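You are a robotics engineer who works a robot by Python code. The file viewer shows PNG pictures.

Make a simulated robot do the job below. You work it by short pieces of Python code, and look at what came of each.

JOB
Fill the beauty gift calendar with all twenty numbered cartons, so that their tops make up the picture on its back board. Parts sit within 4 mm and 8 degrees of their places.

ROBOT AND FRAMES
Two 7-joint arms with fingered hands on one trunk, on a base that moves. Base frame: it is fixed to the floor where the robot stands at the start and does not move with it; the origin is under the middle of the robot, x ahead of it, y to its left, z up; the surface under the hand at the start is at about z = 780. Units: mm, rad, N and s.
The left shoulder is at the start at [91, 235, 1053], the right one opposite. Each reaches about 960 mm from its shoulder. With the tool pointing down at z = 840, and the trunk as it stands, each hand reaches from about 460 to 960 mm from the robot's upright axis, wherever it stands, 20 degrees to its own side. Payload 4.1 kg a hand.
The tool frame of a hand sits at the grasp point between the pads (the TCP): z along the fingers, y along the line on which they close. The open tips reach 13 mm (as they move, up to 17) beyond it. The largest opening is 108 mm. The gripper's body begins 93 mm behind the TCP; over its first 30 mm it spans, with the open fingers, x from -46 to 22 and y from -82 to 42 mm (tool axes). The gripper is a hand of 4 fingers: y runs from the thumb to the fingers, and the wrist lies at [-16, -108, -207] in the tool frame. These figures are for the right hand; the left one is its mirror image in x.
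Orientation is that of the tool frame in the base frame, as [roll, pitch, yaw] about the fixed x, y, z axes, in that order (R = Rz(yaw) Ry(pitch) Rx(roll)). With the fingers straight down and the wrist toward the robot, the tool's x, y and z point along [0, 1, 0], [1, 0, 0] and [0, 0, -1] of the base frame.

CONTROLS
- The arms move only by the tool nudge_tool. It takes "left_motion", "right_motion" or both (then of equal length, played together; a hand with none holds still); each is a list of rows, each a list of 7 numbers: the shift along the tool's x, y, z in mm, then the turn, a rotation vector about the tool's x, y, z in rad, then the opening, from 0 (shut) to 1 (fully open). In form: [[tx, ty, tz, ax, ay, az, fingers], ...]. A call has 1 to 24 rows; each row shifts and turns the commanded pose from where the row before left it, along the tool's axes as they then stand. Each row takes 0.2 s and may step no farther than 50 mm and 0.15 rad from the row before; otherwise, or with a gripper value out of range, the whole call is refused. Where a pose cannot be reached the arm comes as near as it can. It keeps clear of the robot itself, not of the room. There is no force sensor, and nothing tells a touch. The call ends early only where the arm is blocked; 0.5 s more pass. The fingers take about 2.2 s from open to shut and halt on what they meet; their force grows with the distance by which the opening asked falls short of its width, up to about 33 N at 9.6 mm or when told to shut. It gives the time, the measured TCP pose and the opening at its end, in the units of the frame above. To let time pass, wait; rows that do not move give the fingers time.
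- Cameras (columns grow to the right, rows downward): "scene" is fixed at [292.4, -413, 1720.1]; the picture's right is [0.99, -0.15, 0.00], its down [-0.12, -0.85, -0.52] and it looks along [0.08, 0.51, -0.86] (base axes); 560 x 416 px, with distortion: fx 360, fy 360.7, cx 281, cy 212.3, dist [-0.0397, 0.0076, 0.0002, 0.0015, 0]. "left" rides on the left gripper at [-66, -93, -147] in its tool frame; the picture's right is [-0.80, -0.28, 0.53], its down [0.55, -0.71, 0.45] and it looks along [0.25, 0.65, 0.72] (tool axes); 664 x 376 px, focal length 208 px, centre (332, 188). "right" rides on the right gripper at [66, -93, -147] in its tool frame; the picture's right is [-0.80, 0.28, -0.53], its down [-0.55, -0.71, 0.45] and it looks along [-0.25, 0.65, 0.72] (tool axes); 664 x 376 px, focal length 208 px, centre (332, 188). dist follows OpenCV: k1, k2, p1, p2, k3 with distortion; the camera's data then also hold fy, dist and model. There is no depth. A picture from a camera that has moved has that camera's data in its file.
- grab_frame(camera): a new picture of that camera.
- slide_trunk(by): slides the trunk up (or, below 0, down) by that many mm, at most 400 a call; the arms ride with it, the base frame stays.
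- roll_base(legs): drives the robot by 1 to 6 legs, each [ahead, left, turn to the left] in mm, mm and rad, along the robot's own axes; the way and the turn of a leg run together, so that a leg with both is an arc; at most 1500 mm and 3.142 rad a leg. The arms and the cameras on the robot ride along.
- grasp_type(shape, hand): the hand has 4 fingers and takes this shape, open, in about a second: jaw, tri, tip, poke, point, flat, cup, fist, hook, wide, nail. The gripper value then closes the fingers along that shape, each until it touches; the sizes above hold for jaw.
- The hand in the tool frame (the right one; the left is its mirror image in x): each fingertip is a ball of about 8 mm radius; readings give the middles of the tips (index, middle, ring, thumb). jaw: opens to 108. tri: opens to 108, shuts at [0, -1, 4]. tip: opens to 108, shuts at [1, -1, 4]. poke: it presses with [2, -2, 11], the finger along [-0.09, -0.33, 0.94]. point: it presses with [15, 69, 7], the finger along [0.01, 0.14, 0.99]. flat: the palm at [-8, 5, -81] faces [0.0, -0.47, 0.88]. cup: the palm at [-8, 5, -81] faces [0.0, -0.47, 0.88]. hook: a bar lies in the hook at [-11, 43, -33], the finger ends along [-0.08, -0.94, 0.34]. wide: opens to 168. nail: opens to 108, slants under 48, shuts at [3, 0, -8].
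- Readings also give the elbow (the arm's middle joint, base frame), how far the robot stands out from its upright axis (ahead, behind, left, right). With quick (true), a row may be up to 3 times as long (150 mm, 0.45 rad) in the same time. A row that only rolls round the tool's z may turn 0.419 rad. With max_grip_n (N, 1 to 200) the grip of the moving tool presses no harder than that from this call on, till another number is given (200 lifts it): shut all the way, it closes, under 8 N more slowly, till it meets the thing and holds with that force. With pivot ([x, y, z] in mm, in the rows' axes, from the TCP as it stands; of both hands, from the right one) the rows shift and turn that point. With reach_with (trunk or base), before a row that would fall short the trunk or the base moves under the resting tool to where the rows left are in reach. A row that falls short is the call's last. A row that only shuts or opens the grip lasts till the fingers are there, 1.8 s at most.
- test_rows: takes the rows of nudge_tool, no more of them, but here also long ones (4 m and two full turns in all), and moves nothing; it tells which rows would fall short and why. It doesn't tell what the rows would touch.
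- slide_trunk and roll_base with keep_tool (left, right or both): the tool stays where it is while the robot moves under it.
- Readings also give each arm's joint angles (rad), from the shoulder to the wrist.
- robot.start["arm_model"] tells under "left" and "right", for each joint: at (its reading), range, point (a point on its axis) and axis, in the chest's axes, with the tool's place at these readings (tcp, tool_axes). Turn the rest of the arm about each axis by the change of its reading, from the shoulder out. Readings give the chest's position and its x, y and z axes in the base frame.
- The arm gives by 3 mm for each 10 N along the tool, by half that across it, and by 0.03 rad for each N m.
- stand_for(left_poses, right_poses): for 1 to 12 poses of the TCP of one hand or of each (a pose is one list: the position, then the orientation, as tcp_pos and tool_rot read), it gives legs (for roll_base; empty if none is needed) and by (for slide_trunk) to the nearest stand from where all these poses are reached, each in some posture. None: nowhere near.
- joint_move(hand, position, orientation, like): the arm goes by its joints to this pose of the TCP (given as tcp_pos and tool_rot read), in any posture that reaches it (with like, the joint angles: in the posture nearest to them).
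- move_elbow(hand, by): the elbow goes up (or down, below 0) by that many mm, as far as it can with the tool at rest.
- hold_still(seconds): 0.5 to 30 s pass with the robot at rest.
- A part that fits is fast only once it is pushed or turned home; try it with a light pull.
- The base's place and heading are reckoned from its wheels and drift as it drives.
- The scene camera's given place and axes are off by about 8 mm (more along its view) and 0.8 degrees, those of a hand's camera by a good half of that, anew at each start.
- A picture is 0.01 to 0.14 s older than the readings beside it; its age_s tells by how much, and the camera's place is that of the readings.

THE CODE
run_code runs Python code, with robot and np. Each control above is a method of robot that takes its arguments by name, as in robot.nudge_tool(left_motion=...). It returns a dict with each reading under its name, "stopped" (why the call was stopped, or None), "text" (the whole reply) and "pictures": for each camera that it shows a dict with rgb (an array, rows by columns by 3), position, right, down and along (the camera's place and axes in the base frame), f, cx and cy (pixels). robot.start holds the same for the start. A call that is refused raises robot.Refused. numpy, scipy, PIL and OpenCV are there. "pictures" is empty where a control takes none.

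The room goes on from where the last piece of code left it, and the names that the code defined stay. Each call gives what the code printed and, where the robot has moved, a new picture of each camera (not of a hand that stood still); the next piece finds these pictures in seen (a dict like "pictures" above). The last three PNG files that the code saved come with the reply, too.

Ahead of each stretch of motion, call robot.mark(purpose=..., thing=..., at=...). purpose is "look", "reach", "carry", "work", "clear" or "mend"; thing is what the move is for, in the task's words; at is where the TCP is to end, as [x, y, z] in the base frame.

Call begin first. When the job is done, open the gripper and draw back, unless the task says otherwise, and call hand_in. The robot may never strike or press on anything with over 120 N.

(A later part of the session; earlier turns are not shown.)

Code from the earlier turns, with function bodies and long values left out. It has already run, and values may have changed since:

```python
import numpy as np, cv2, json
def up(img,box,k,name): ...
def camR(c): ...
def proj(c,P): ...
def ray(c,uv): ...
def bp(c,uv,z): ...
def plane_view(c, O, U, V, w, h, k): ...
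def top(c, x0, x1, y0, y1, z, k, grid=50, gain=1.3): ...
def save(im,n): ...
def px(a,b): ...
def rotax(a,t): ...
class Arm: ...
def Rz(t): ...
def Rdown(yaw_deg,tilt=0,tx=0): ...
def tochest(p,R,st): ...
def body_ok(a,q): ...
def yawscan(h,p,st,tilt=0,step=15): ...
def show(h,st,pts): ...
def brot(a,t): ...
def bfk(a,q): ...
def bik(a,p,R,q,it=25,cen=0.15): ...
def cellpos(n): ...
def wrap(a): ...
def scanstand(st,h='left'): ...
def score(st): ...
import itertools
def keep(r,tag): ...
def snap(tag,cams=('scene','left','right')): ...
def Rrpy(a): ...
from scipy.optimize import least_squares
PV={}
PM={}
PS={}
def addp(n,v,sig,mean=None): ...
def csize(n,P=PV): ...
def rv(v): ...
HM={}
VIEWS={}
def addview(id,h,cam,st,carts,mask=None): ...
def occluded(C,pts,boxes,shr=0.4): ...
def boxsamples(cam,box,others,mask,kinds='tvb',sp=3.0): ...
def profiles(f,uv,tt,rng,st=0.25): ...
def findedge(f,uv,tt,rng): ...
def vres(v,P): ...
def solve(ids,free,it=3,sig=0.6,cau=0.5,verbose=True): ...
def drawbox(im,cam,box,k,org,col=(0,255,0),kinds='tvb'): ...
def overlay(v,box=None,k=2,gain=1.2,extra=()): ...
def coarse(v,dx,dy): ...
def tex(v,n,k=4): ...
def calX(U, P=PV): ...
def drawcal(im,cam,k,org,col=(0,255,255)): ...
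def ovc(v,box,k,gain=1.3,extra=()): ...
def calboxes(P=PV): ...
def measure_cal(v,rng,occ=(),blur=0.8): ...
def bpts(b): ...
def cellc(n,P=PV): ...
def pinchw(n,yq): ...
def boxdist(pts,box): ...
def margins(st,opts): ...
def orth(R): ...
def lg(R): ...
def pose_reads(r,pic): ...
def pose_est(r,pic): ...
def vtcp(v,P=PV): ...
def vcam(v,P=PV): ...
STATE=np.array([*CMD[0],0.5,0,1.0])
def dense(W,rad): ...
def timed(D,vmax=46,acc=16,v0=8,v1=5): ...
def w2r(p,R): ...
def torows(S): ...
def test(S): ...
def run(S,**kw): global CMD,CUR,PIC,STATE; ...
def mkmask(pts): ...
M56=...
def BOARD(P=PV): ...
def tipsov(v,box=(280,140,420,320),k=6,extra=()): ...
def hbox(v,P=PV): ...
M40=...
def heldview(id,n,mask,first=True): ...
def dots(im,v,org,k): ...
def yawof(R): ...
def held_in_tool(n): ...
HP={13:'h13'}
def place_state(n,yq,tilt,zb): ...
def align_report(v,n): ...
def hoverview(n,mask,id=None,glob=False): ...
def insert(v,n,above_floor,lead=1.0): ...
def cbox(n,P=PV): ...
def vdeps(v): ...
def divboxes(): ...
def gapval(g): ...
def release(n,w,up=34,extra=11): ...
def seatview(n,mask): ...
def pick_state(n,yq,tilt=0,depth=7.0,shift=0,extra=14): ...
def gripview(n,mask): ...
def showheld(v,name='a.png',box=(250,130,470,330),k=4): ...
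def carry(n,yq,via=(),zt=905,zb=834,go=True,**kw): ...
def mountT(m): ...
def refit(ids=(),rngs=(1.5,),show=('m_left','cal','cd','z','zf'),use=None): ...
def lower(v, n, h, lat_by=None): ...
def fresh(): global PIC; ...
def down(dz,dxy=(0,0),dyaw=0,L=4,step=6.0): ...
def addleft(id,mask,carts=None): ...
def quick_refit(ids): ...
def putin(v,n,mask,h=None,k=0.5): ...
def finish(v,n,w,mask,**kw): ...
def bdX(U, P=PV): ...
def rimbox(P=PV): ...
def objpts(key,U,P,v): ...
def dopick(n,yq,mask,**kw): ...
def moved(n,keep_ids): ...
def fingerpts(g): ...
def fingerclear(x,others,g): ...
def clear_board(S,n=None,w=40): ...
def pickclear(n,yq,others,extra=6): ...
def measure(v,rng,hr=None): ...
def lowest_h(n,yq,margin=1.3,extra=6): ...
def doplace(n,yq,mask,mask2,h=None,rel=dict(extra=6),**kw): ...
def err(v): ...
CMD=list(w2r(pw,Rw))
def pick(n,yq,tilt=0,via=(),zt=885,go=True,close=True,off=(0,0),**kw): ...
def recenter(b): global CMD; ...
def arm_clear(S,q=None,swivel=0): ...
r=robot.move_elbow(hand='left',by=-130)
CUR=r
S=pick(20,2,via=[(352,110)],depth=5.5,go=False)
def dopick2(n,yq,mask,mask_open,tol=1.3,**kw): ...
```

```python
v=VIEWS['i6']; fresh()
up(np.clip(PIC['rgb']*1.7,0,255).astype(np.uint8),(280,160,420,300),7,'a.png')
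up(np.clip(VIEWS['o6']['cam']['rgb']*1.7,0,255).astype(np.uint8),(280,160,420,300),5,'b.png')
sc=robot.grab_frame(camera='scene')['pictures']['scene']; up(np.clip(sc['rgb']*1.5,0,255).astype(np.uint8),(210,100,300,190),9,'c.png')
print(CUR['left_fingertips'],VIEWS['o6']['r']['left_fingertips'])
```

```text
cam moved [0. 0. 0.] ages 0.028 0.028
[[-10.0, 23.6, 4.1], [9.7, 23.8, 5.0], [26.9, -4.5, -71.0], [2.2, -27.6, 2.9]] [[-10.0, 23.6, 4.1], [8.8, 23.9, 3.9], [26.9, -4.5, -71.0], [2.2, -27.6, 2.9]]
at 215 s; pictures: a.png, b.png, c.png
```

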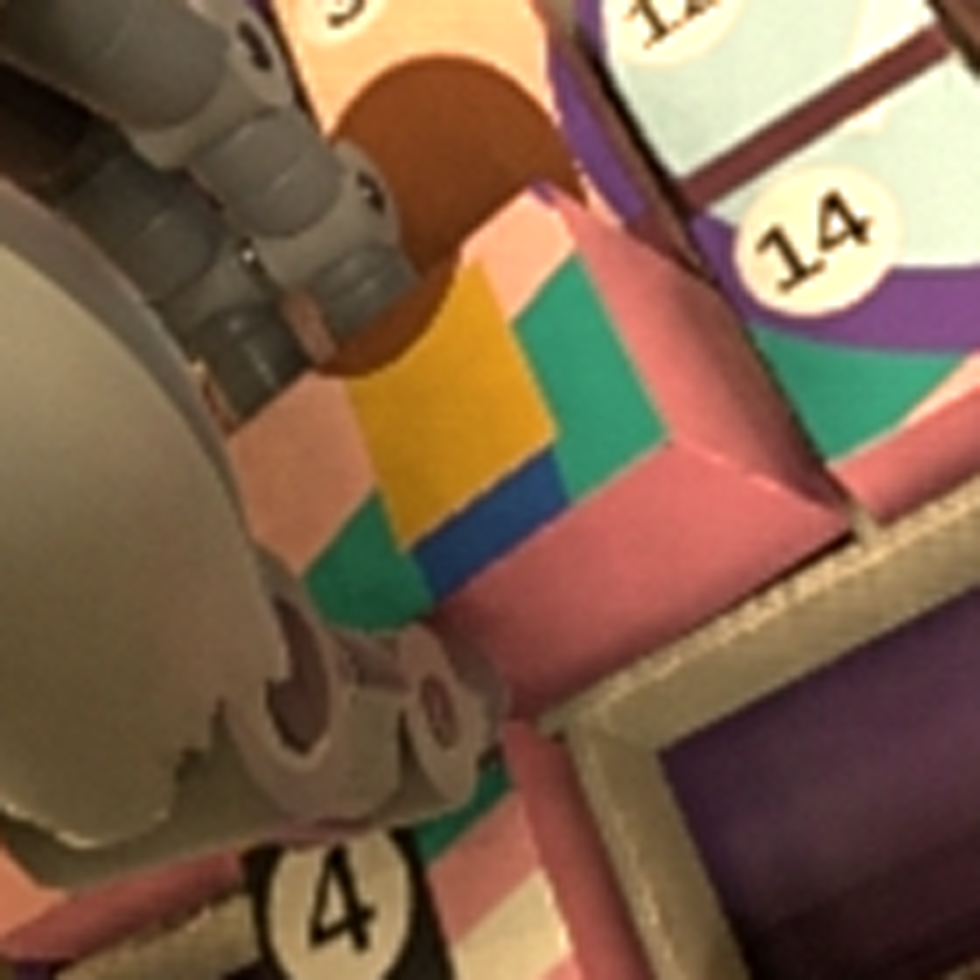

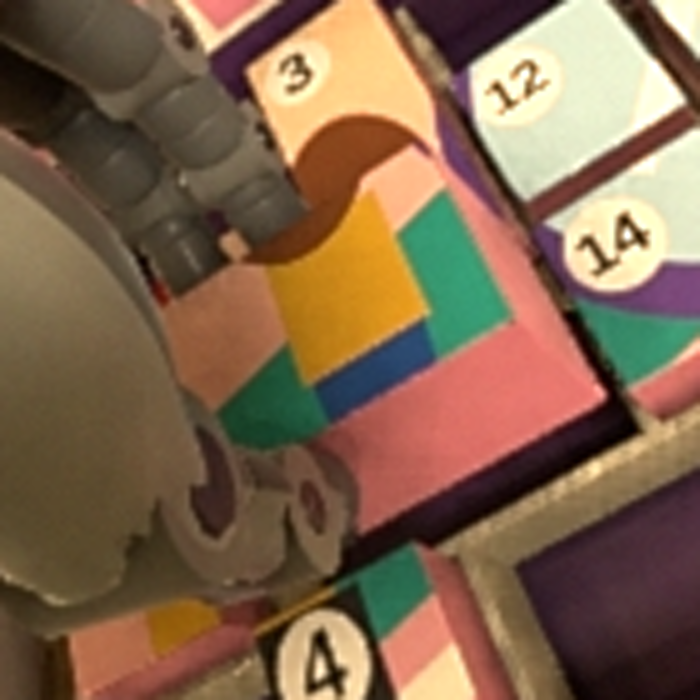

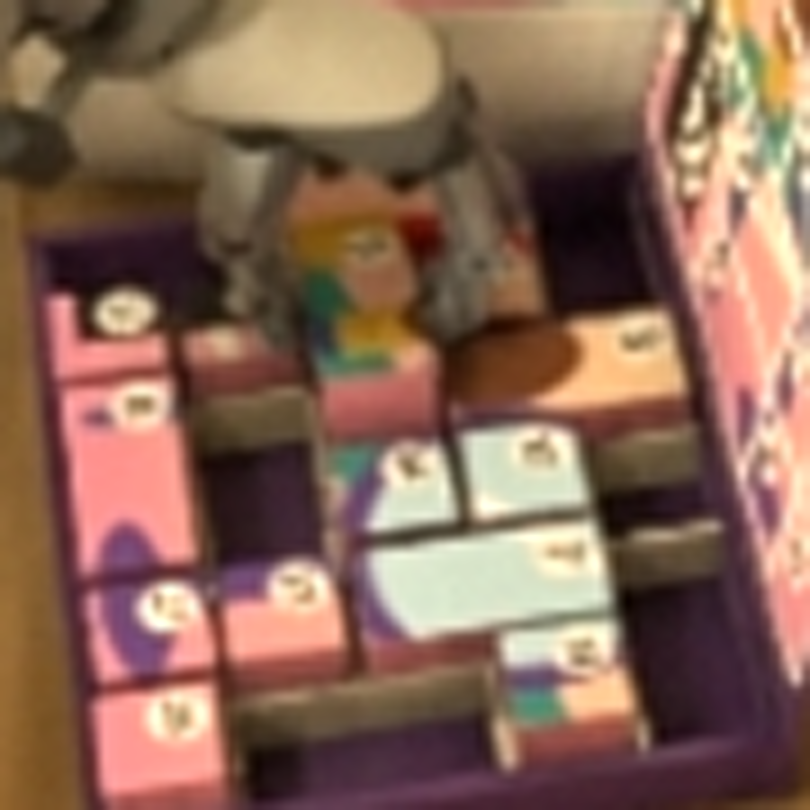

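```python
hp=v['hp']; PS[hp][:]=[5,2,5,.05,.3,.05]
obs=(np.array([(548,182),(672,437),(850,520),(708,277)])+.5)/7-.5+[280,160]; UU=np.array([(1,-1,1),(-1,-1,1),(-1,-1,-1),(1,-1,-1)],float)
def f(x):
    PV[hp][:]=x; c,R,hs=hbox(v); return np.r_[(proj(vcam(v),c+(UU*hs)@R.T)-obs).ravel()*3,(x-PM[hp])/PS[hp]]
PV[hp][:]=least_squares(f,PM[hp],x_scale=PS[hp]).x
for rng in(2,1.5,1.5): measure(v,1.5,rng); sg=solve(['i6'],['v_i6',hp],it=2)
print(PV[hp].round(3),sg[hp].round(3),'hover',PV['h6_o6'].round(3),'grip',PV['h6'].round(3)); align_report(v,6); print(err(v))
def corners(v,n):
    c,R,hs=hbox(v); U=np.array(list(itertools.product((1,-1),(1,-1),(-1,1))),float); X=(c+(U*hs)@R.T-cellc(n))@Rz(PV['cal'][2])
    for u,x in zip(U,X): print(u,x.round(1))
corners(v,6); print('at hover'); corners(VIEWS['o6'],6)
showheld(v,'a.png',(280,160,440,300),6); showheld(VIEWS['o6'],'b.png',(280,160,440,300),6)
```

```text
med res 0.197
med res 0.194
med res 0.193
[-1.446 -1.317 21.028  0.006 -0.178 -0.005] [0.292 0.907 1.097 0.009 0.006 0.006] hover [-0.808 -1.664 22.012  0.026 -0.022  0.004] grip [-0.29  -1.146 21.659  0.011  0.002 -0.006]
bottom off cell (u,v,above dividers) [ 0.68 -2.48 -8.47] rot deg [-9.91  0.75  0.73]
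[0.00612025 1.34827104 2.98969525]
[ 1.  1. -1.] [ 19.9  40.  -16.1]
[1. 1. 1.] [20.5 47.6 27.2]
[ 1. -1. -1.] [ 21.1 -44.5  -1.4]
[ 1. -1.  1.] [ 21.6 -36.9  42. ]
[-1.  1. -1.] [-19.8  39.5 -15.6]
[-1.  1.  1.] [-19.2  47.1  27.8]
[-1. -1. -1.] [-18.6 -45.   -0.8]
[-1. -1.  1.] [-18.  -37.4  42.6]
at hover
[ 1.  1. -1.] [19.6 41.1 21.6]
[1. 1. 1.] [20.9 41.8 65.6]
[ 1. -1. -1.] [ 18.5 -44.6  23. ]
[ 1. -1.  1.] [ 19.9 -43.9  67. ]
[-1.  1. -1.] [-20.1  41.6  22.8]
[-1.  1.  1.] [-18.7  42.3  66.8]
[-1. -1. -1.] [-21.2 -44.1  24.2]
[-1. -1.  1.] [-19.8 -43.4  68.2]
at 215 s; pictures: a.png, b.png
```

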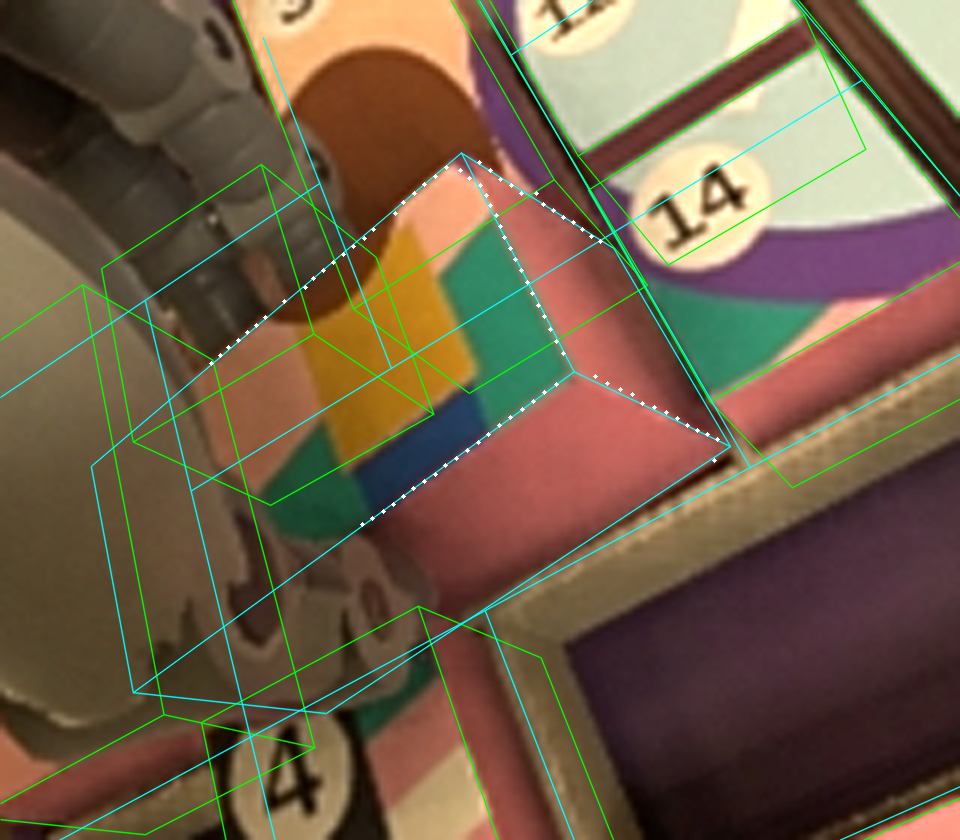

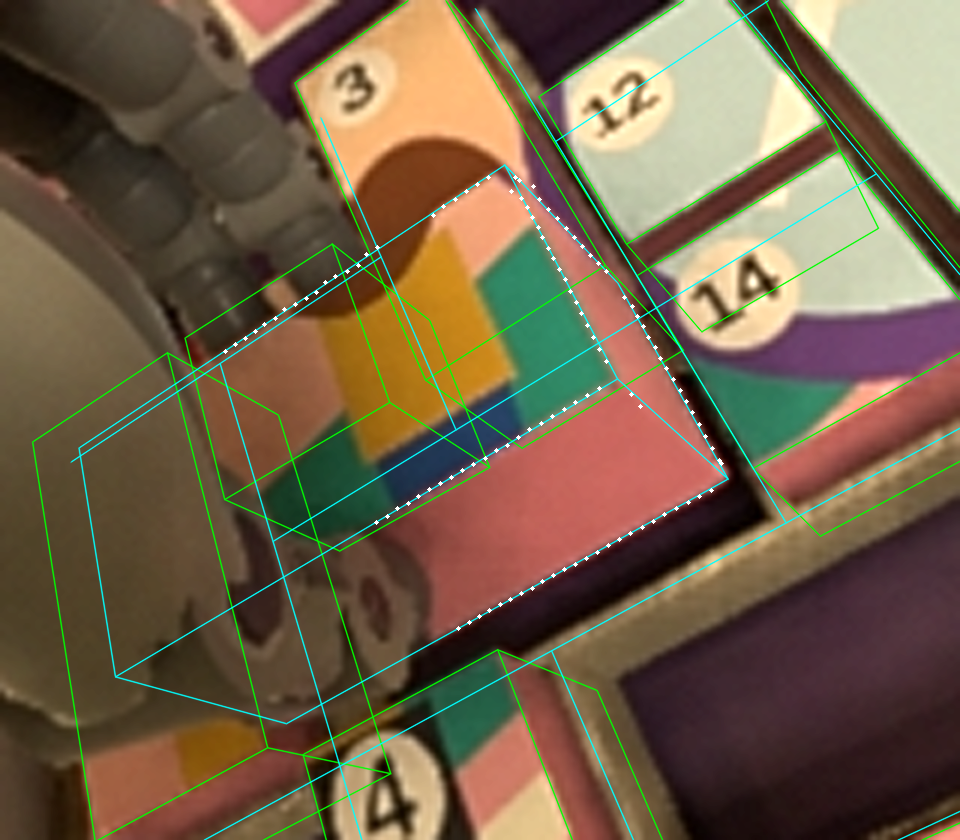

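```python
d,rr=align_report(v,6); tl=STATE[4]-rr[0]; e=place_state(6,2,tl,PV['cd'][1]+4.0); ee=err(v); e[:3]-=ee*[.7,.7,.6]; print(STATE,e)
S=[]
for f,g in((.12,.0),(.35,.25),(.6,.55),(.85,.85),(1,1)):
    x=STATE+(e-STATE)*g; x[2]=STATE[2]+(e[2]-STATE[2])*f; S.append(x)
print(test(S)); robot.mark(purpose='mend',thing='carton 6, caught on a divider',at=[float(t) for t in e[:3]])
run(S); v=hoverview(6,M40,'p6'); align_report(v,6); print(err(v)); corners(v,6); showheld(v,'a.png',(280,160,440,300),6)
```

```text
bottom off cell (u,v,above dividers) [ 0.68 -2.48 -8.47] rot deg [-9.91  0.75  0.73]
[306.45208789 403.8204573  843.55732326   2.2453216    0.           0.        ] [305.94213158 399.35638868 857.48740318   1.55840504   9.91486679   0.        ]
every row is in reach
rows 5 t 216.5 gap 33.6 q [-0.565, 1.552, 0.07, 2.028, 0.785, -0.641, 0.675] chest z 1177.3 elbow [-126.8, 392.0, 1176.6]
  read-cmd [-1.4 -1.2  1.4 -1.  -2.   2. ] [-1.7 -0.3  1.   0.  -2.   3. ] [-4.  -1.2  3.6  2.  -4.   1. ]
{"left joints allow a turn about the tool's z of": [0.349, -1.571]}
med res 0.188
slip [-0.56  -0.042  0.343  0.     0.033  0.008] view [ 0.1022 -0.5937 -0.223   0.0014  0.0007 -0.0004] pts [(('c', 113), 87), (('c', 109), 5), (('c', 115), 25), (('c', 108), 120), (('c', 111), 27), (('c', 107), 85), (('c', 103), 24), (('c', 112), 38), (('c', 114), 51), (('c', 104), 26), (('c', 117), 126), (('c', 118), 54), (('h', 6), 94), (('k', 0), 3), (('b', 0), 144), (('r', 0), 4)]
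bottom off cell (u,v,above dividers) [-1.51 -1.92  2.74] rot deg [ 1.8   0.72 -0.32]
[-1.41230976 -1.30706656  0.95991303]
[ 1.  1. -1.] [18.6 40.8  3.8]
[1. 1. 1.] [19.1 39.4 47.8]
[ 1. -1. -1.] [ 18.1 -44.9   1.1]
[ 1. -1.  1.] [ 18.6 -46.3  45.1]
[-1.  1. -1.] [-21.1  41.    4.3]
[-1.  1.  1.] [-20.6  39.7  48.3]
[-1. -1. -1.] [-21.6 -44.7   1.6]
[-1. -1.  1.] [-21.1 -46.1  45.7]
at 217 s; pictures: scene, left, a.png
```

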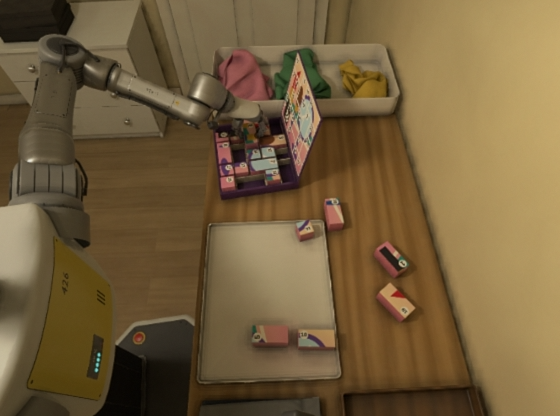

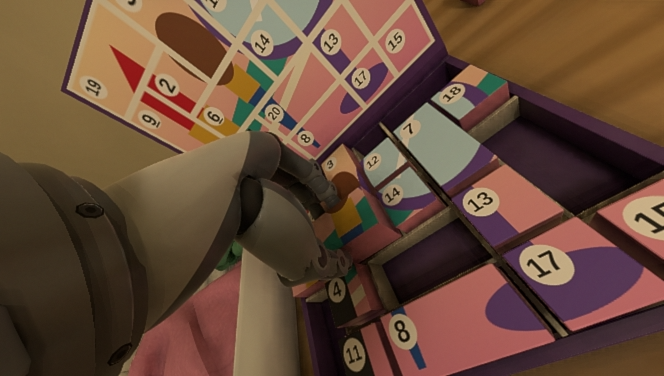

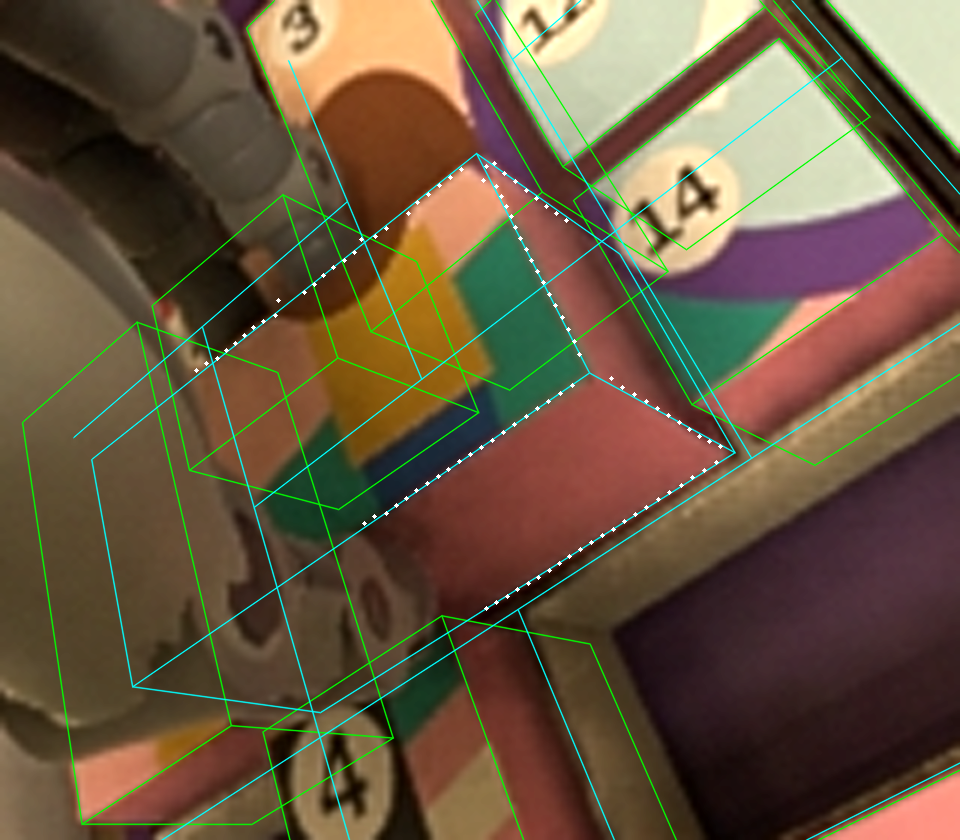

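```python
def hoverview(n,mask,id=None,sig=(.7,.7,.7,.015,.05,.015)):
    id=id or 'o%d'%n; v=heldview(id,n,mask,first=False); old=HP[n]; hp='h%d_%s'%(n,id); addp(hp,PV[old],sig); v['hp']=HP[n]=hp
    for rng in(4,3,2,1.5):
        measure(v,min(rng,2),rng); sg=solve([id],['v_'+id,hp],it=2,cau=rng/3,verbose=False)
    r=vres(v,PV); k=0
    for m in v['M']:
        if m[0][0]=='h': rh=np.abs(r[k:k+len(m[1])][m[4]>.3]); v['fit']=(len(rh),round(float((rh<0.6).mean()),2))
        k+=len(m[1])
    print('slip',(PV[hp]-PV[old]).round(3),'view',PV['v_'+id][:3].round(1),'fit',v['fit'])
    return v
PS[v['hp']][:]=[.7,.7,.7,.015,.05,.015]
for rng in(2,1.5): measure(v,1.5,rng); solve(['p6'],['v_p6',v['hp']],it=2,verbose=False)
def adjust(v,n,hb,level=False,k=0.0,rows=3):
    d,rr=align_report(v,n); tl=STATE[4]
    if level: tl-=float((Rz(PV['cal'][2])@rr)@Rdown(STATE[3],0)[:,1])
    p,R=vtcp(v); t,Rh=held_in_tool(n); Rn=Rz(np.radians(-rr[2]))@R@rotax([0,1,0],np.radians(tl-STATE[4])); b=Rn@(t+Rh@[0,0,-22.08])
    e=STATE.copy(); e[:3]+=cellc(n)+[0,0,hb]-b-p+k*err(v); e[3]-=rr[2]; e[4]=tl
    S=[STATE+(e-STATE)*f for f in np.linspace(0,1,rows+1)[1:]]; print('move',(e-STATE).round(2)); run(S)
adjust(v,6,2.5,level=True,k=0.25,rows=2)
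v=hoverview(6,M40,'q6'); align_report(v,6); print(err(v)); corners(v,6); showheld(v,'a.png',(280,160,440,300),6)
```

```text
bottom off cell (u,v,above dividers) [-1.51 -1.19  2.85] rot deg [2.69 0.76 0.01]
move [ 1.06  2.95  0.06 -0.01 -2.69  0.  ]
rows 2 t 217.2 gap 33.6 q [-0.572, 1.58, 0.075, 1.998, 0.876, -0.588, 0.642] chest z 1177.3 elbow [-123.4, 388.4, 1184.5]
  read-cmd [ 0.1 -1.5  2.4  2.  -3.   1. ] [ 0.6  0.9  3.2  3.  -2.   3. ] [-1.7 -0.5  5.1  3.  -6.   2. ]
{"left joints allow a turn about the tool's z of": [0.175, -2.443]}
slip [-0.153 -0.267 -0.165  0.009 -0.003  0.006] view [-0.  -0.3 -0.7] fit (102, 0.94)
bottom off cell (u,v,above dividers) [0.91 0.21 4.09] rot deg [-0.09  1.33 -0.38]
[ 0.3199747  -0.54720518  2.09494959]
[ 1.  1. -1.] [21.  43.   3.6]
[1. 1. 1.] [22.1 43.  47.6]
[ 1. -1. -1.] [ 20.5 -42.8   3.7]
[ 1. -1.  1.] [ 21.5 -42.7  47.7]
[-1.  1. -1.] [-18.6  43.2   4.5]
[-1.  1.  1.] [-17.6  43.3  48.5]
[-1. -1. -1.] [-19.2 -42.5   4.6]
[-1. -1.  1.] [-18.2 -42.5  48.6]
at 217 s; pictures: scene, left, a.png
```

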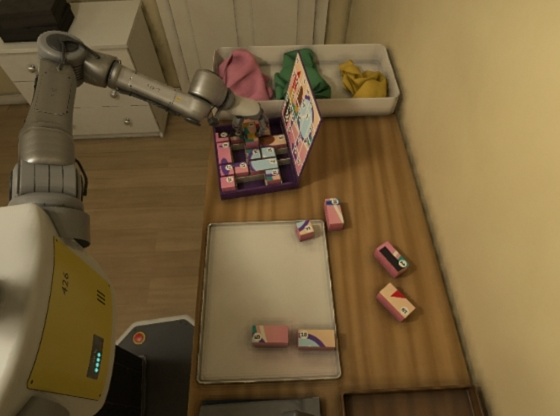

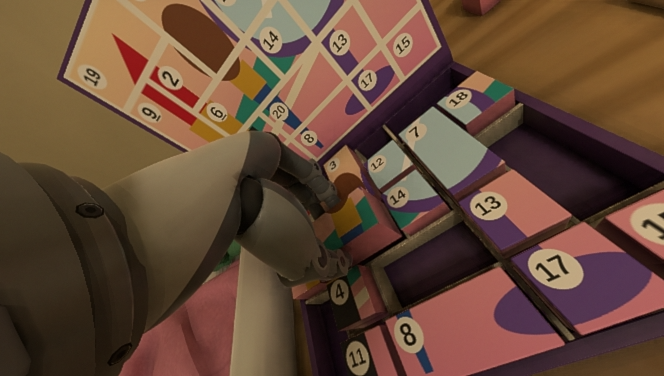

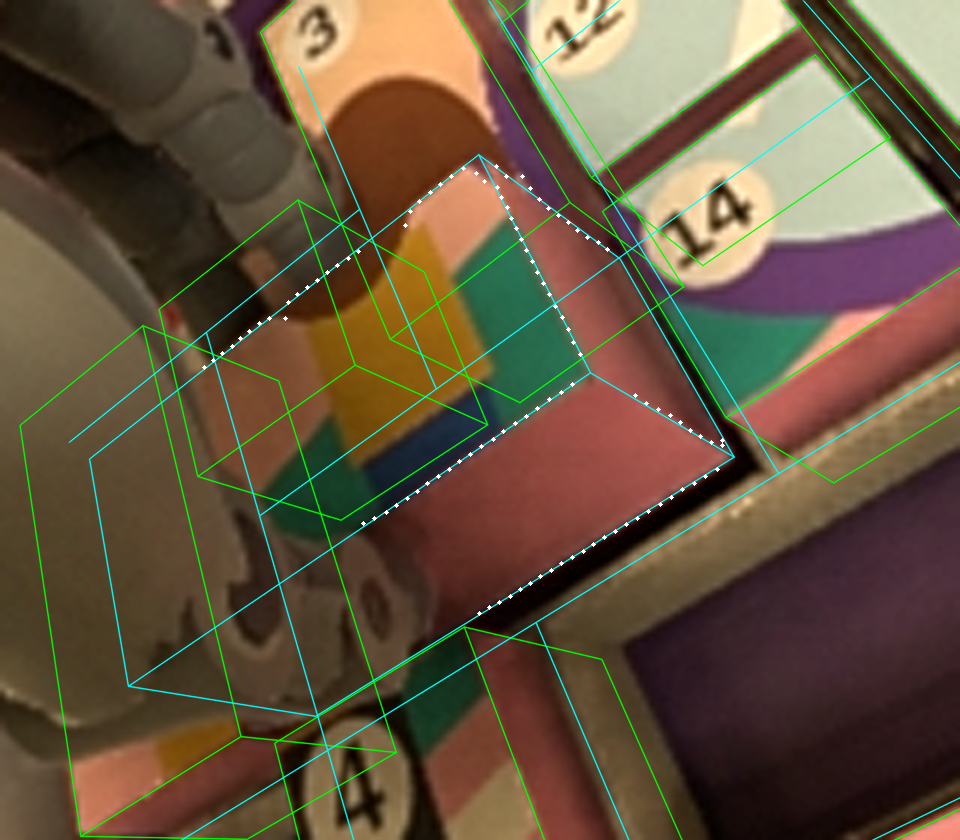

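```python
h=lowest_h(6,2); d,rr=align_report(v,6); print(h)
robot.mark(purpose='carry',thing='carton 6',at=[float(t) for t in STATE[:3]-[0,0,d[2]-h]])
down(d[2]-h,(-0.85,-0.1),0.3,L=1.5,step=3.0)
v=hoverview(6,M40,'j6'); d,rr=align_report(v,6); print(err(v)); corners(v,6); showheld(v,'a.png',(280,160,440,300),5)
```

```text
bottom off cell (u,v,above dividers) [0.91 0.21 4.09] rot deg [-0.09  1.33 -0.38]
-10.0
rows 5 t 218.4 gap 33.7 q [-0.527, 1.546, 0.021, 1.991, 0.834, -0.593, 0.648] chest z 1176.6 elbow [-125.0, 391.4, 1170.9]
  read-cmd [ 1.1 -3.3  3.8  7.  -4.  -4. ] [ 1.4 -2.3  4.5  5.  -8.  -5. ] [-2.1 -2.6  5.3  4.  -9.  -2. ]
{"left joints allow a turn about the tool's z of": [0.175, -2.443]}
slip [ 0.241 -0.01   0.021 -0.005  0.007 -0.003] view [-0.7  0.5 -0.4] fit (75, 0.92)
bottom off cell (u,v,above dividers) [ 0.53 -1.19 -8.33] rot deg [ 0.41  0.77 -0.25]
[ 0.55952809 -2.30649215  3.76385698]
[ 1.  1. -1.] [20.6 41.6 -8.3]
[1. 1. 1.] [21.2 41.3 35.7]
[ 1. -1. -1.] [ 20.2 -44.2  -8.9]
[ 1. -1.  1.] [ 20.8 -44.5  35.1]
[-1.  1. -1.] [-19.1  41.8  -7.8]
[-1.  1.  1.] [-18.5  41.5  36.3]
[-1. -1. -1.] [-19.5 -44.   -8.4]
[-1. -1.  1.] [-18.9 -44.3  35.7]
at 218 s; pictures: scene, left, a.png
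```

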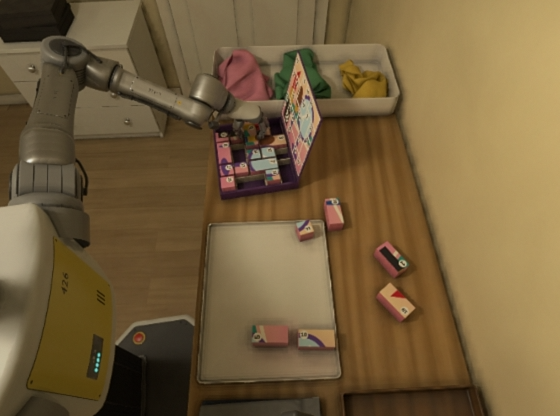

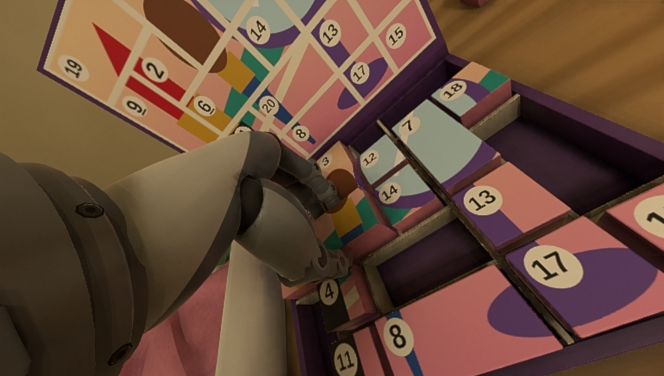

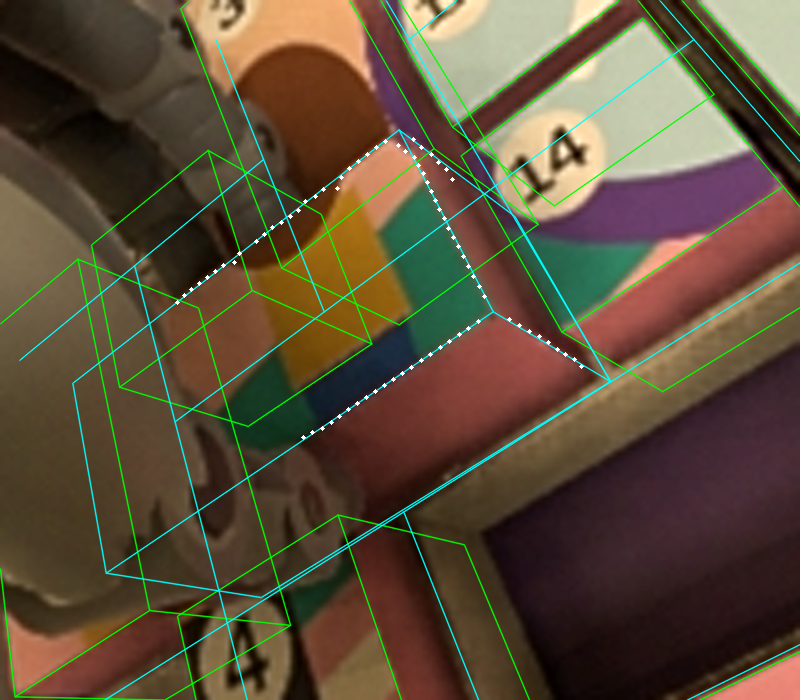

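```python
v['ok']=True; print(finish(v,6,40,M56,extra=6,up=22)); print(err(VIEWS['s6']))
```

```text
rows 3 t 220.3 gap 46.5 q [-0.606, 1.6, 0.106, 2.009, 0.883, -0.585, 0.658] chest z 1175.1 elbow [-119.3, 389.6, 1194.4]
  read-cmd [ 2.  -3.3  1.5  6.  -0.  -3. ] [ 1.3 -2.   1.1  5.  -3.  -4. ] [-2.8 -0.6  1.5  2.  -3.  -1. ]
{"left joints allow a turn about the tool's z of": [0.175, -2.443]}
med res 0.204
seat 6 off [ 0.7 -0.6] yaw -0.1 dz -0.6 +- 1.1
True
[ 1.75097509 -2.33553075  1.79554187]
at 220 s; pictures: scene, left, b.png, c.png
```

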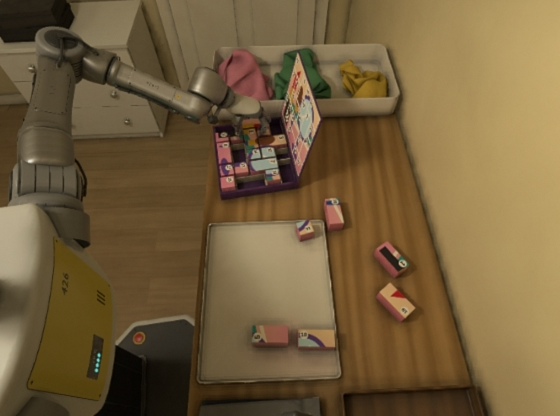

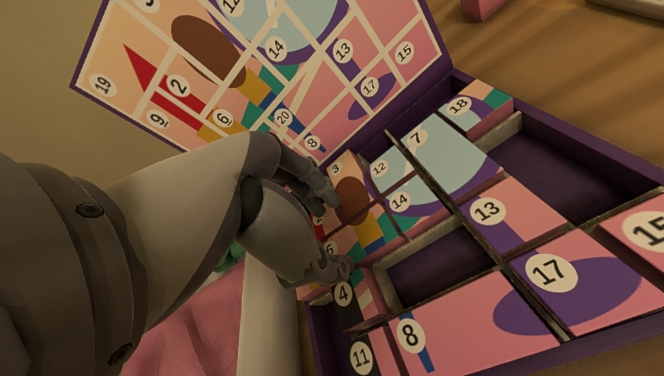

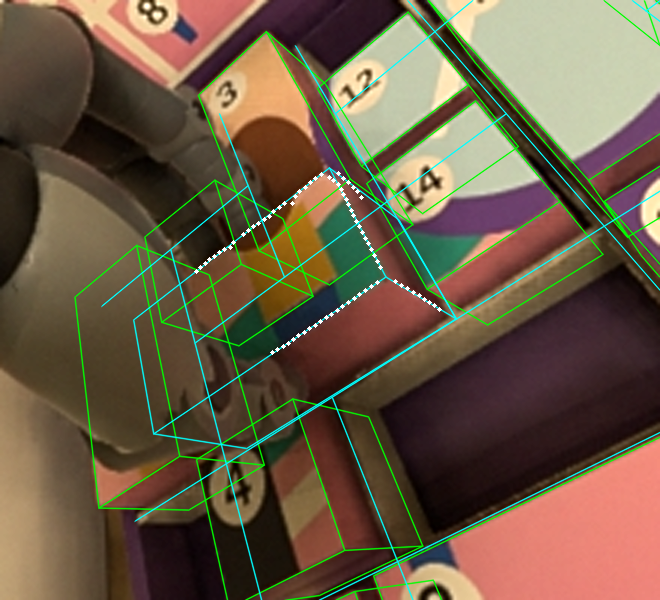

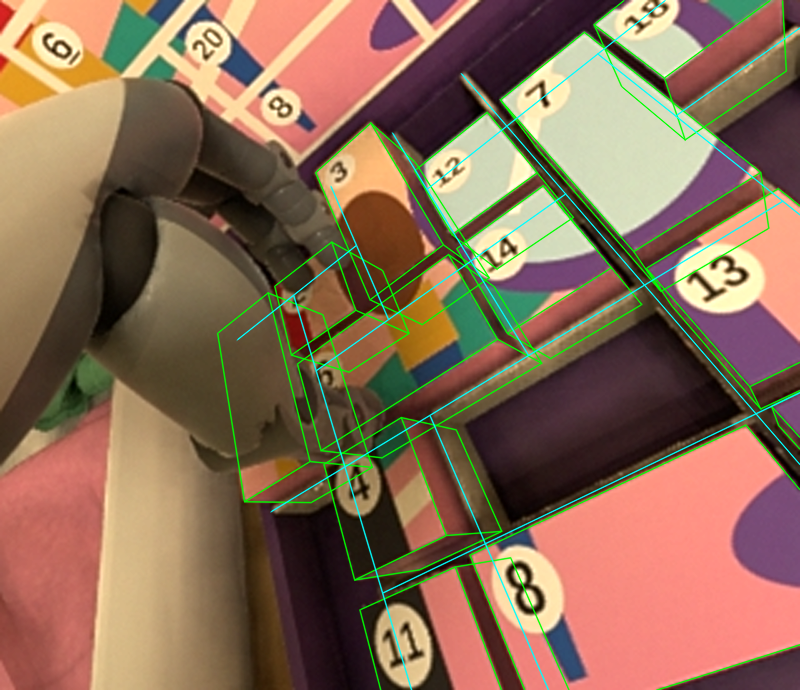

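```python
def corr(v,n,k):
    d,rr=align_report(v,n); Q=Rz(PV['cal'][2]); e=Q.T@err(v); c,R,hs=hbox(v); lean=Q.T@R[:,2]
    p,_=vtcp(v); arm=(c-R[:,2]*hs[2])-p; dyaw=-rr[2]
    return d,rr,e,-(d[:2]-k*e[:2])-lean[:2]*3-(Q.T@(Rz(np.radians(dyaw))@arm-arm))[:2],dyaw
def putin(v,n,mask,h=None,k=0.6):
    d,rr,e,dxy,dyaw=corr(v,n,k); print('err',e.round(2),'corr',dxy.round(2),round(dyaw,2))
    if np.abs(dxy).max()>3.2 or np.abs(rr[:2]).max()>3 or abs(dyaw)>3 or v['fit'][1]<0.8: print('CHECK'); return None
    down(d[2]-4.0,dxy,dyaw,L=6,step=5.0)
    v=hoverview(n,mask,'p%d'%n); d,rr,e,dxy,dyaw=corr(v,n,0.15); print('err',e.round(2),'corr',dxy.round(2),round(dyaw,2))
    if np.abs(dxy).max()>1.7 or np.abs(rr[:2]).max()>3 or v['fit'][1]<0.8 or d[2]<1.5: print('CHECK2'); showheld(v,'a.png'); return None
    return enter(v,n,mask,h,dxy,dyaw,d)
def enter(v,n,mask,h,dxy,dyaw,d):
    dz=d[2]-h; zz=[1.2,3.5,6.5]
    while zz[-1]<dz-6: zz.append(zz[-1]+5)
    zz=[z for z in zz if z<dz-1.5]+[dz]; q=Rz(PV['cal'][2])@[*dxy,0]; S=[]
    for z in zz: x=STATE.copy(); x[:2]+=q[:2]; x[3]+=dyaw; x[2]-=z; S.append(x)
    t=test(S); assert t.startswith('every'),t; run(S)
    v=hoverview(n,mask,'i%d'%n); d,rr=align_report(v,n)
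    v['ok']=d[2]-h<2.8 and d[2]<-4 and np.abs(d[:2]).max()<2.0 and np.abs(rr).max()<3 and v['fit'][1]>0.75; print('err',err(v).round(2),'ok',v['ok'])
    return v
refit(['a6','g6','o6','i6','p6','q6','j6','s6'],show=('stA','cal','zf'))
v=dopick2(20,2,M40,M56,via=[(345,125)],depth=6)
if v and v['ok']: doplace(20,2,M40,M56,via=[(320,125)])
```

```text
med res 0.151
stA [-2.0893  1.2531  0.001 ] [0.1772 0.1963 0.0003]
cal [305.805  356.4346   0.0339] [0.1196 0.1178 0.0004]
zf [787.2112] [0.9776]
14 [516.1  95.3 820.7  -2.9   0.    0.5] every row is in reach | board (38, [9.0, 63.85017745583898, -24.0], [335.0, 198.0, 885.0, -0.0, 4.0]) | near {}
rows 14 t 224.1 gap 52.8 q [0.55, 0.96, -0.714, 1.892, 0.604, -1.161, 0.85] chest z 1176.6 elbow [118.8, 289.4, 999.8]
  read-cmd [-0.2 -1.8  0.9  3.  -4.  -1. ] [-0.1 -0.8 -1.2  3.  -2.  -1. ] [-2.7 -0.6  3.7  2.  -6.  -1. ]
{"left joints allow a turn about the tool's z of": [3.491, -1.222]}
[[-8.7, 33.7, 5.5], [10.0, 34.4, 3.6], [26.8, -7.9, -59.6], [3.6, -35.1, 1.7]]
err open [ 0.1  -1.03  0.42] [ 3. -3. -1.]
rows 1 t 225.6 gap 36.6 q [0.55, 0.96, -0.714, 1.892, 0.602, -1.161, 0.85] chest z 1176.6 elbow [118.8, 289.4, 999.8]
  read-cmd [-0.3 -1.7  0.7  1.  -4.  -1. ] [-0.1 -0.8 -1.4  3.  -2.  -1. ] [-2.4 -0.4  3.9  3.  -8.  -0. ]
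{"left joints allow a turn about the tool's z of": [3.491, -1.222]}
[[-9.8, 24.2, 3.7], [9.1, 24.7, 2.4], [26.8, -6.7, -63.7], [2.2, -27.2, 3.0]]
med res 0.159
in hand [ 0.83 -1.12 20.21] -> [ 1.155 -1.48  19.725 -0.002  0.011  0.01 ] view [ 0.2151  0.3723  0.5143  0.0007  0.0005 -0.    ]
err [ 0.02 -0.87  0.16] grip ok True
14 every row is in reach | board (57, [16.0, -80.0, -165.0], [516.0, 95.0, 821.0, -3.0, 0.0])
rows 14 t 229.7 gap 34.6 q [-0.77, 1.435, 0.358, 2.176, 0.974, -0.7, 0.583] chest z 1178.2 elbow [-179.2, 381.5, 1163.2]
  read-cmd [ 1.1 -2.5  0.9  6.  -1.  -2. ] [ 2.1 -0.9  1.2  6.  -3.  -4. ] [-0.5 -1.4  3.4  6.  -6.  -2. ]
{"left joints allow a turn about the tool's z of": [0.349, -2.269]}
slip [-0.186 -0.159  0.377  0.003 -0.013  0.006] view [ 0.8 -0.2 -0.2] fit (112, 0.94)
h -10.0
bottom off cell (u,v,above dividers) [ 2.24 -2.23 22.05] rot deg [ 0.06  0.07 -0.49]
err [ 2.36 -2.    0.77] corr [-0.82  1.05] 0.49
rows 4 t 231.0 gap 34.1 q [-0.733, 1.415, 0.29, 2.157, 0.93, -0.684, 0.595] chest z 1178.2 elbow [-177.1, 378.7, 1153.9]
  read-cmd [ 2.3 -0.9  2.3  5.  -1.  -3. ] [ 1.1 -0.4  1.7  4.  -1.  -3. ] [-1.1 -0.4  3.9  4.  -6.  -2. ]
{"left joints allow a turn about the tool's z of": [0.349, -2.269]}
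slip [-0.251  0.005  0.301  0.008 -0.012  0.003] view [-0.1 -0.1 -0.7] fit (94, 0.93)
bottom off cell (u,v,above dividers) [ 0.37 -0.57  4.21] rot deg [-0.7   0.61 -0.19]
err [ 1.54 -0.81  1.28] corr [-0.17  0.42] 0.19
rows 5 t 232.5 gap 34.3 q [-0.696, 1.395, 0.234, 2.143, 0.892, -0.681, 0.607] chest z 1178.3 elbow [-177.3, 379.1, 1140.5]
  read-cmd [ 1.4 -0.7  2.4  4.  -1.   1. ] [ 1.1 -0.9  1.4  2.  -0.   3. ] [-1.6 -0.8  4.5  3.  -5.   3. ]
{"left joints allow a turn about the tool's z of": [0.349, -2.269]}
slip [ 0.02  -0.018 -0.158 -0.009  0.007  0.002] view [ 0.1 -0.3  0.4] fit (71, 0.93)
bottom off cell (u,v,above dividers) [ 0.06 -0.32 -8.77] rot deg [-0.34  0.16  0.19]
err [ 1.3  -1.06  2.35] ok True
rows 3 t 234.5 gap 45.9 q [-0.742, 1.415, 0.312, 2.169, 0.935, -0.702, 0.604] chest z 1178.2 elbow [-179.5, 380.2, 1154.6]
  read-cmd [ 2.5 -2.9  1.   4.   1.   1. ] [ 1.3 -0.7  0.2  4.  -1.   2. ] [-1.4 -2.3  2.9  3.  -4.   2. ]
{"left joints allow a turn about the tool's z of": [0.349, -2.269]}
med res 0.143
seat 20 off [ 0.3 -0.8] yaw -1.2 dz 0.5 +- 1.0
placed 20 True
at 235 s; pictures: scene, left, a.png, b.png, c.png
```

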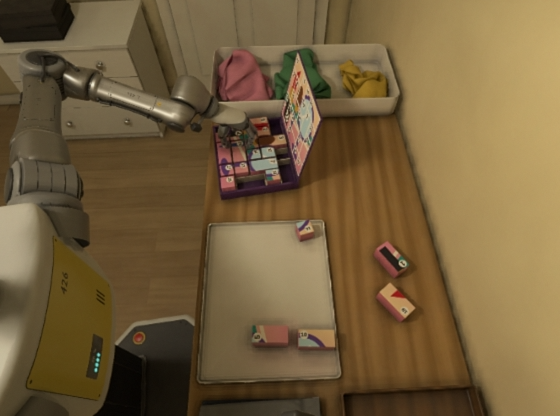

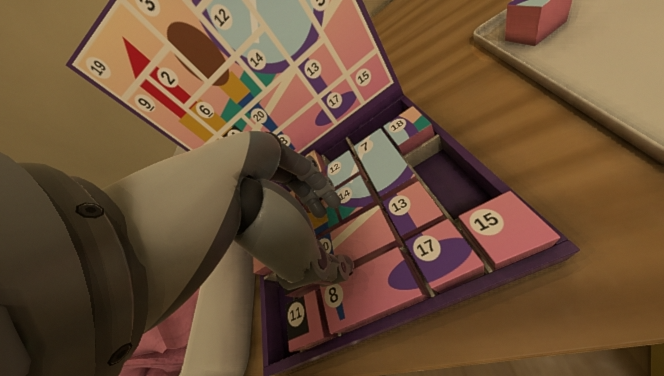

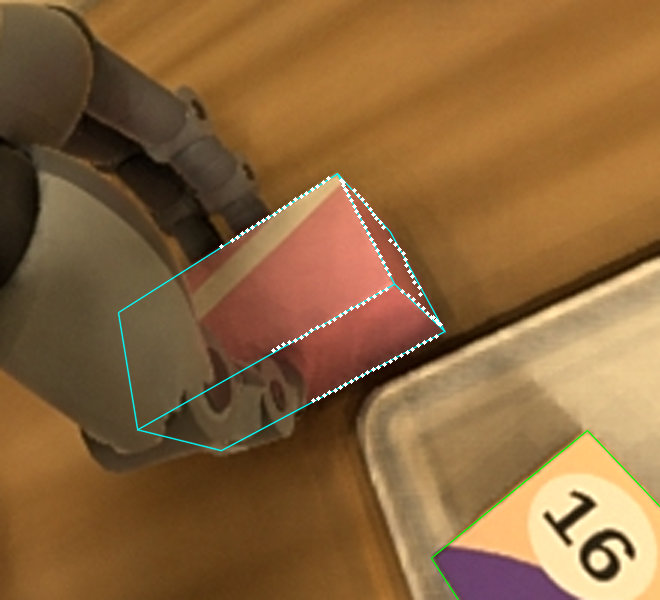

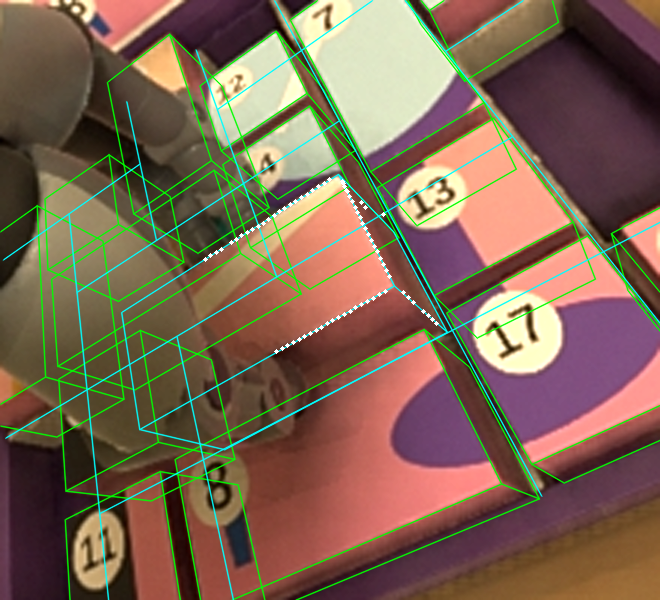

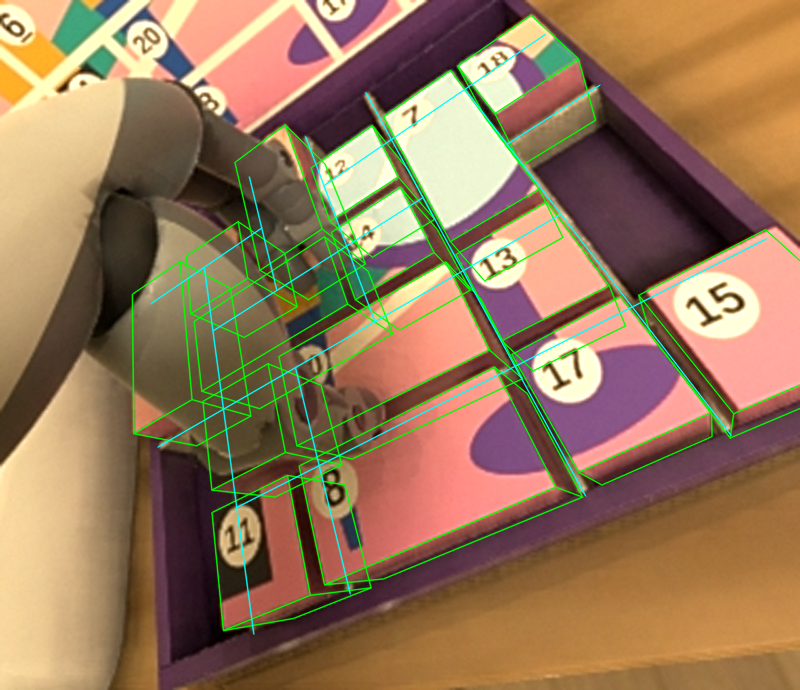

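```python
refit(['a20','g20','o20','p20','i20','s20'],show=('stA','cal','zf'))
E=np.array([err(VIEWS[i]) for i in('a6','o6','q6','s6','a20','o20','p20','s20')]); print(E.mean(0)); recenter(E.mean(0)*0.9)
for tl in(0,-8,-15): pick(5,92,tilt=tl,go=False,depth=6.5)
pick(5,2,go=False,depth=6,extra=11,off=(-3,2))
for off in((0,0),(-5,0),(-5,2)): pick(10,-88,tilt=14,go=False,depth=7,extra=11,off=off)
print(Rdown(-9,0)[:,:2].round(2))
for tl in(10,14,18):
  for sh in(0,-5):
    x=np.array([*cellc(10)[:2],827,-88,tl,0.]); x[:3]+=Rdown(-88,0)[:,0]*sh-Rdown(-88,tl)@[0,0,4]+[0,0,-4]*np.array(0); print(tl,sh,clear_board([x],None,96))
```

```text
med res 0.149
stA [-2.0321  1.221   0.0011] [0.1636 0.18   0.0003]
cal [305.8108 356.4407   0.034 ] [0.1185 0.1167 0.0004]
zf [787.2303] [0.974]
[ 1.11985212 -1.05913548  1.18307958]
17 [ 285.2 -223.3  824.3  -98.6    0.     0.5] left hand would fall short: row 17, 18, 19, 20, 21, 22, 23 (row 17: joint 3, 4 at its end (1 is at the shoulder); short by 34.0 mm and 0.244 rad; another posture of the arm reaches the last pose; with reach_with the robot looks for a place from which the rows are in reach) | board (100, [9.0, 63.85300740738968, -24.0], [261.0, 354.0, 865.0, 3.0, 0.0]) | near {}
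17 [ 285.8 -223.4  824.2  -98.6   -8.     0.5] left hand would fall short: row 18, 19, 20, 21, 22, 23 (row 18: joint 3, 4 at its end (1 is at the shoulder); short by 58.0 mm and 0.419 rad; another posture of the arm reaches the last pose; with reach_with the robot looks for a place from which the rows are in reach) | board (100, [9.0, 63.85300740738968, -24.0], [261.0, 354.0, 865.0, 3.0, 0.0]) | near {}
17 [ 286.2 -223.4  824.1  -98.6  -15.     0.5] left hand would fall short: row 17, 18, 19, 20, 21, 22, 23 (row 17: joint 4 at its end (1 is at the shoulder); short by 55.0 mm and 0.384 rad; another posture of the arm reaches the last pose; with reach_with the robot looks for a place from which the rows are in reach) | board (100, [9.0, 63.85300740738968, -24.0], [261.0, 354.0, 865.0, 3.0, 0.0]) | near {}
28 [ 282.8 -218.9  824.8 -188.6    0.     0.9] every row is in reach | board (79, [9.0, 85.37346058416168, -24.0], [261.0, 354.0, 865.0, 3.0, 0.0]) | near {10: 1.8}
18 [ 394.7 -249.1  823.7   -9.4   14.     0.9] every row is in reach | board (54, [9.0, 85.37346058416168, -24.0], [296.0, 199.0, 885.0, -0.0, 4.0]) | near {5: 0.1}
18 [ 393.8 -254.   823.7   -9.4   14.     0.9] every row is in reach | board (55, [9.0, 85.37346058416168, -24.0], [297.0, 191.0, 885.0, -0.0, 4.0]) | near {5: 0.0}
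18 [ 395.8 -254.4  823.7   -9.4   14.     0.9] every row is in reach | board (54, [9.0, 85.37346058416168, -24.0], [296.0, 199.0, 885.0, -0.0, 4.0]) | near {5: 1.3}
[[ 0.16  0.99]
 [ 0.99 -0.16]
 [ 0.    0.  ]]
10 0 (4, [29.0, 35.0, -40.0], [400.0, 268.0, 831.0, -88.0, 10.0])
10 -5 (9, [29.0, 35.0, -40.0], [395.0, 267.0, 831.0, -88.0, 10.0])
14 0 (7, [29.0, 35.0, -40.0], [400.0, 268.0, 831.0, -88.0, 14.0])
14 -5 (12, [29.0, 35.0, -40.0], [395.0, 267.0, 831.0, -88.0, 14.0])
18 0 (10, [9.0, 56.0, 4.0], [400.0, 268.0, 831.0, -88.0, 18.0])
18 -5 (14, [9.0, 56.0, 4.0], [395.0, 267.0, 831.0, -88.0, 18.0])
at 235 s; pictures: scene
```

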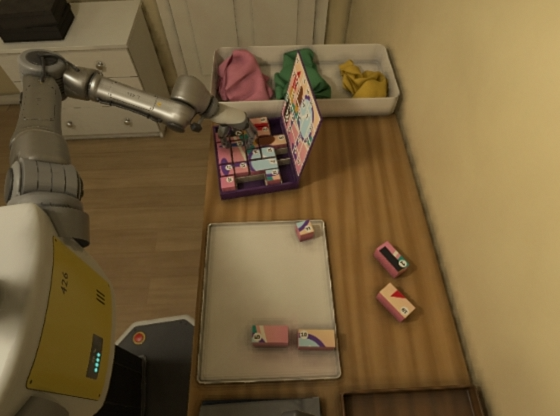

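```python
TGT=pick_state(10,-88,14,depth=8,extra=12); TGT[:3]+=Rdown(TGT[3],0)[:,:2]@[-4.5,0.3]
ok=pick(10,-88,tilt=14,depth=8-22,extra=12,off=(-4.5,0.3),close=False,via=[(330,90)])
if ok is True:
    v=addleft('a10',HM['left'])
    for rng in(3,2): measure(v,rng); solve(['a10'],['v_a10'],it=2,cau=rng/3)
    print(err(v)); save(tipsov(v,(250,120,450,360),4),'a.png')
    p,R=vtcp(v); 
    for t in CUR['left_fingertips']:
        X=p+R@t-[0,0,22]; print(X.round(1),[(k,round(boxdist(X,cbox(k))[0],1)) for k in(10,5)])
```

```text
17 [ 394.2 -253.6  844.7   -9.4   14.     0.9] every row is in reach | board (48, [9.0, 85.87346058416168, -24.0], [303.0, 193.0, 885.0, -0.0, 4.0]) | near {}
rows 17 t 240.2 gap 100.3 q [0.845, 0.279, -1.187, 1.991, 0.204, -1.929, 1.185] chest z 1175.6 elbow [233.2, 44.8, 937.5]
  read-cmd [ 1.  -0.1 -1.9  1.  -2.   7. ] [ 0.7  0.7 -2.1  2.   1.   6. ] [-1.1 -0.4 -0.1  2.  -3.   6. ]
{"left joints allow a turn about the tool's z of": [4.538, -0.175]}
[[-10.3, 56.8, 4.5], [8.5, 57.3, 4.2], [27.0, -8.3, -59.7], [6.7, -56.8, 2.9]]
med res 0.208
med res 0.163
[ 0.82197944 -0.79604755 -2.03572522]
[ 449.7 -272.1  813.7] [(10, np.float64(16.2)), (5, np.float64(127.2))]
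[ 453.1 -254.2  818.6] [(10, np.float64(16.6)), (5, np.float64(127.7))]
[ 388.7 -241.5  885.1] [(10, np.float64(58.3)), (5, np.float64(85.3))]
[ 340.1 -238.4  819.5] [(10, np.float64(11.7)), (5, np.float64(13.6))]
at 240 s; pictures: scene, left, a.png
```

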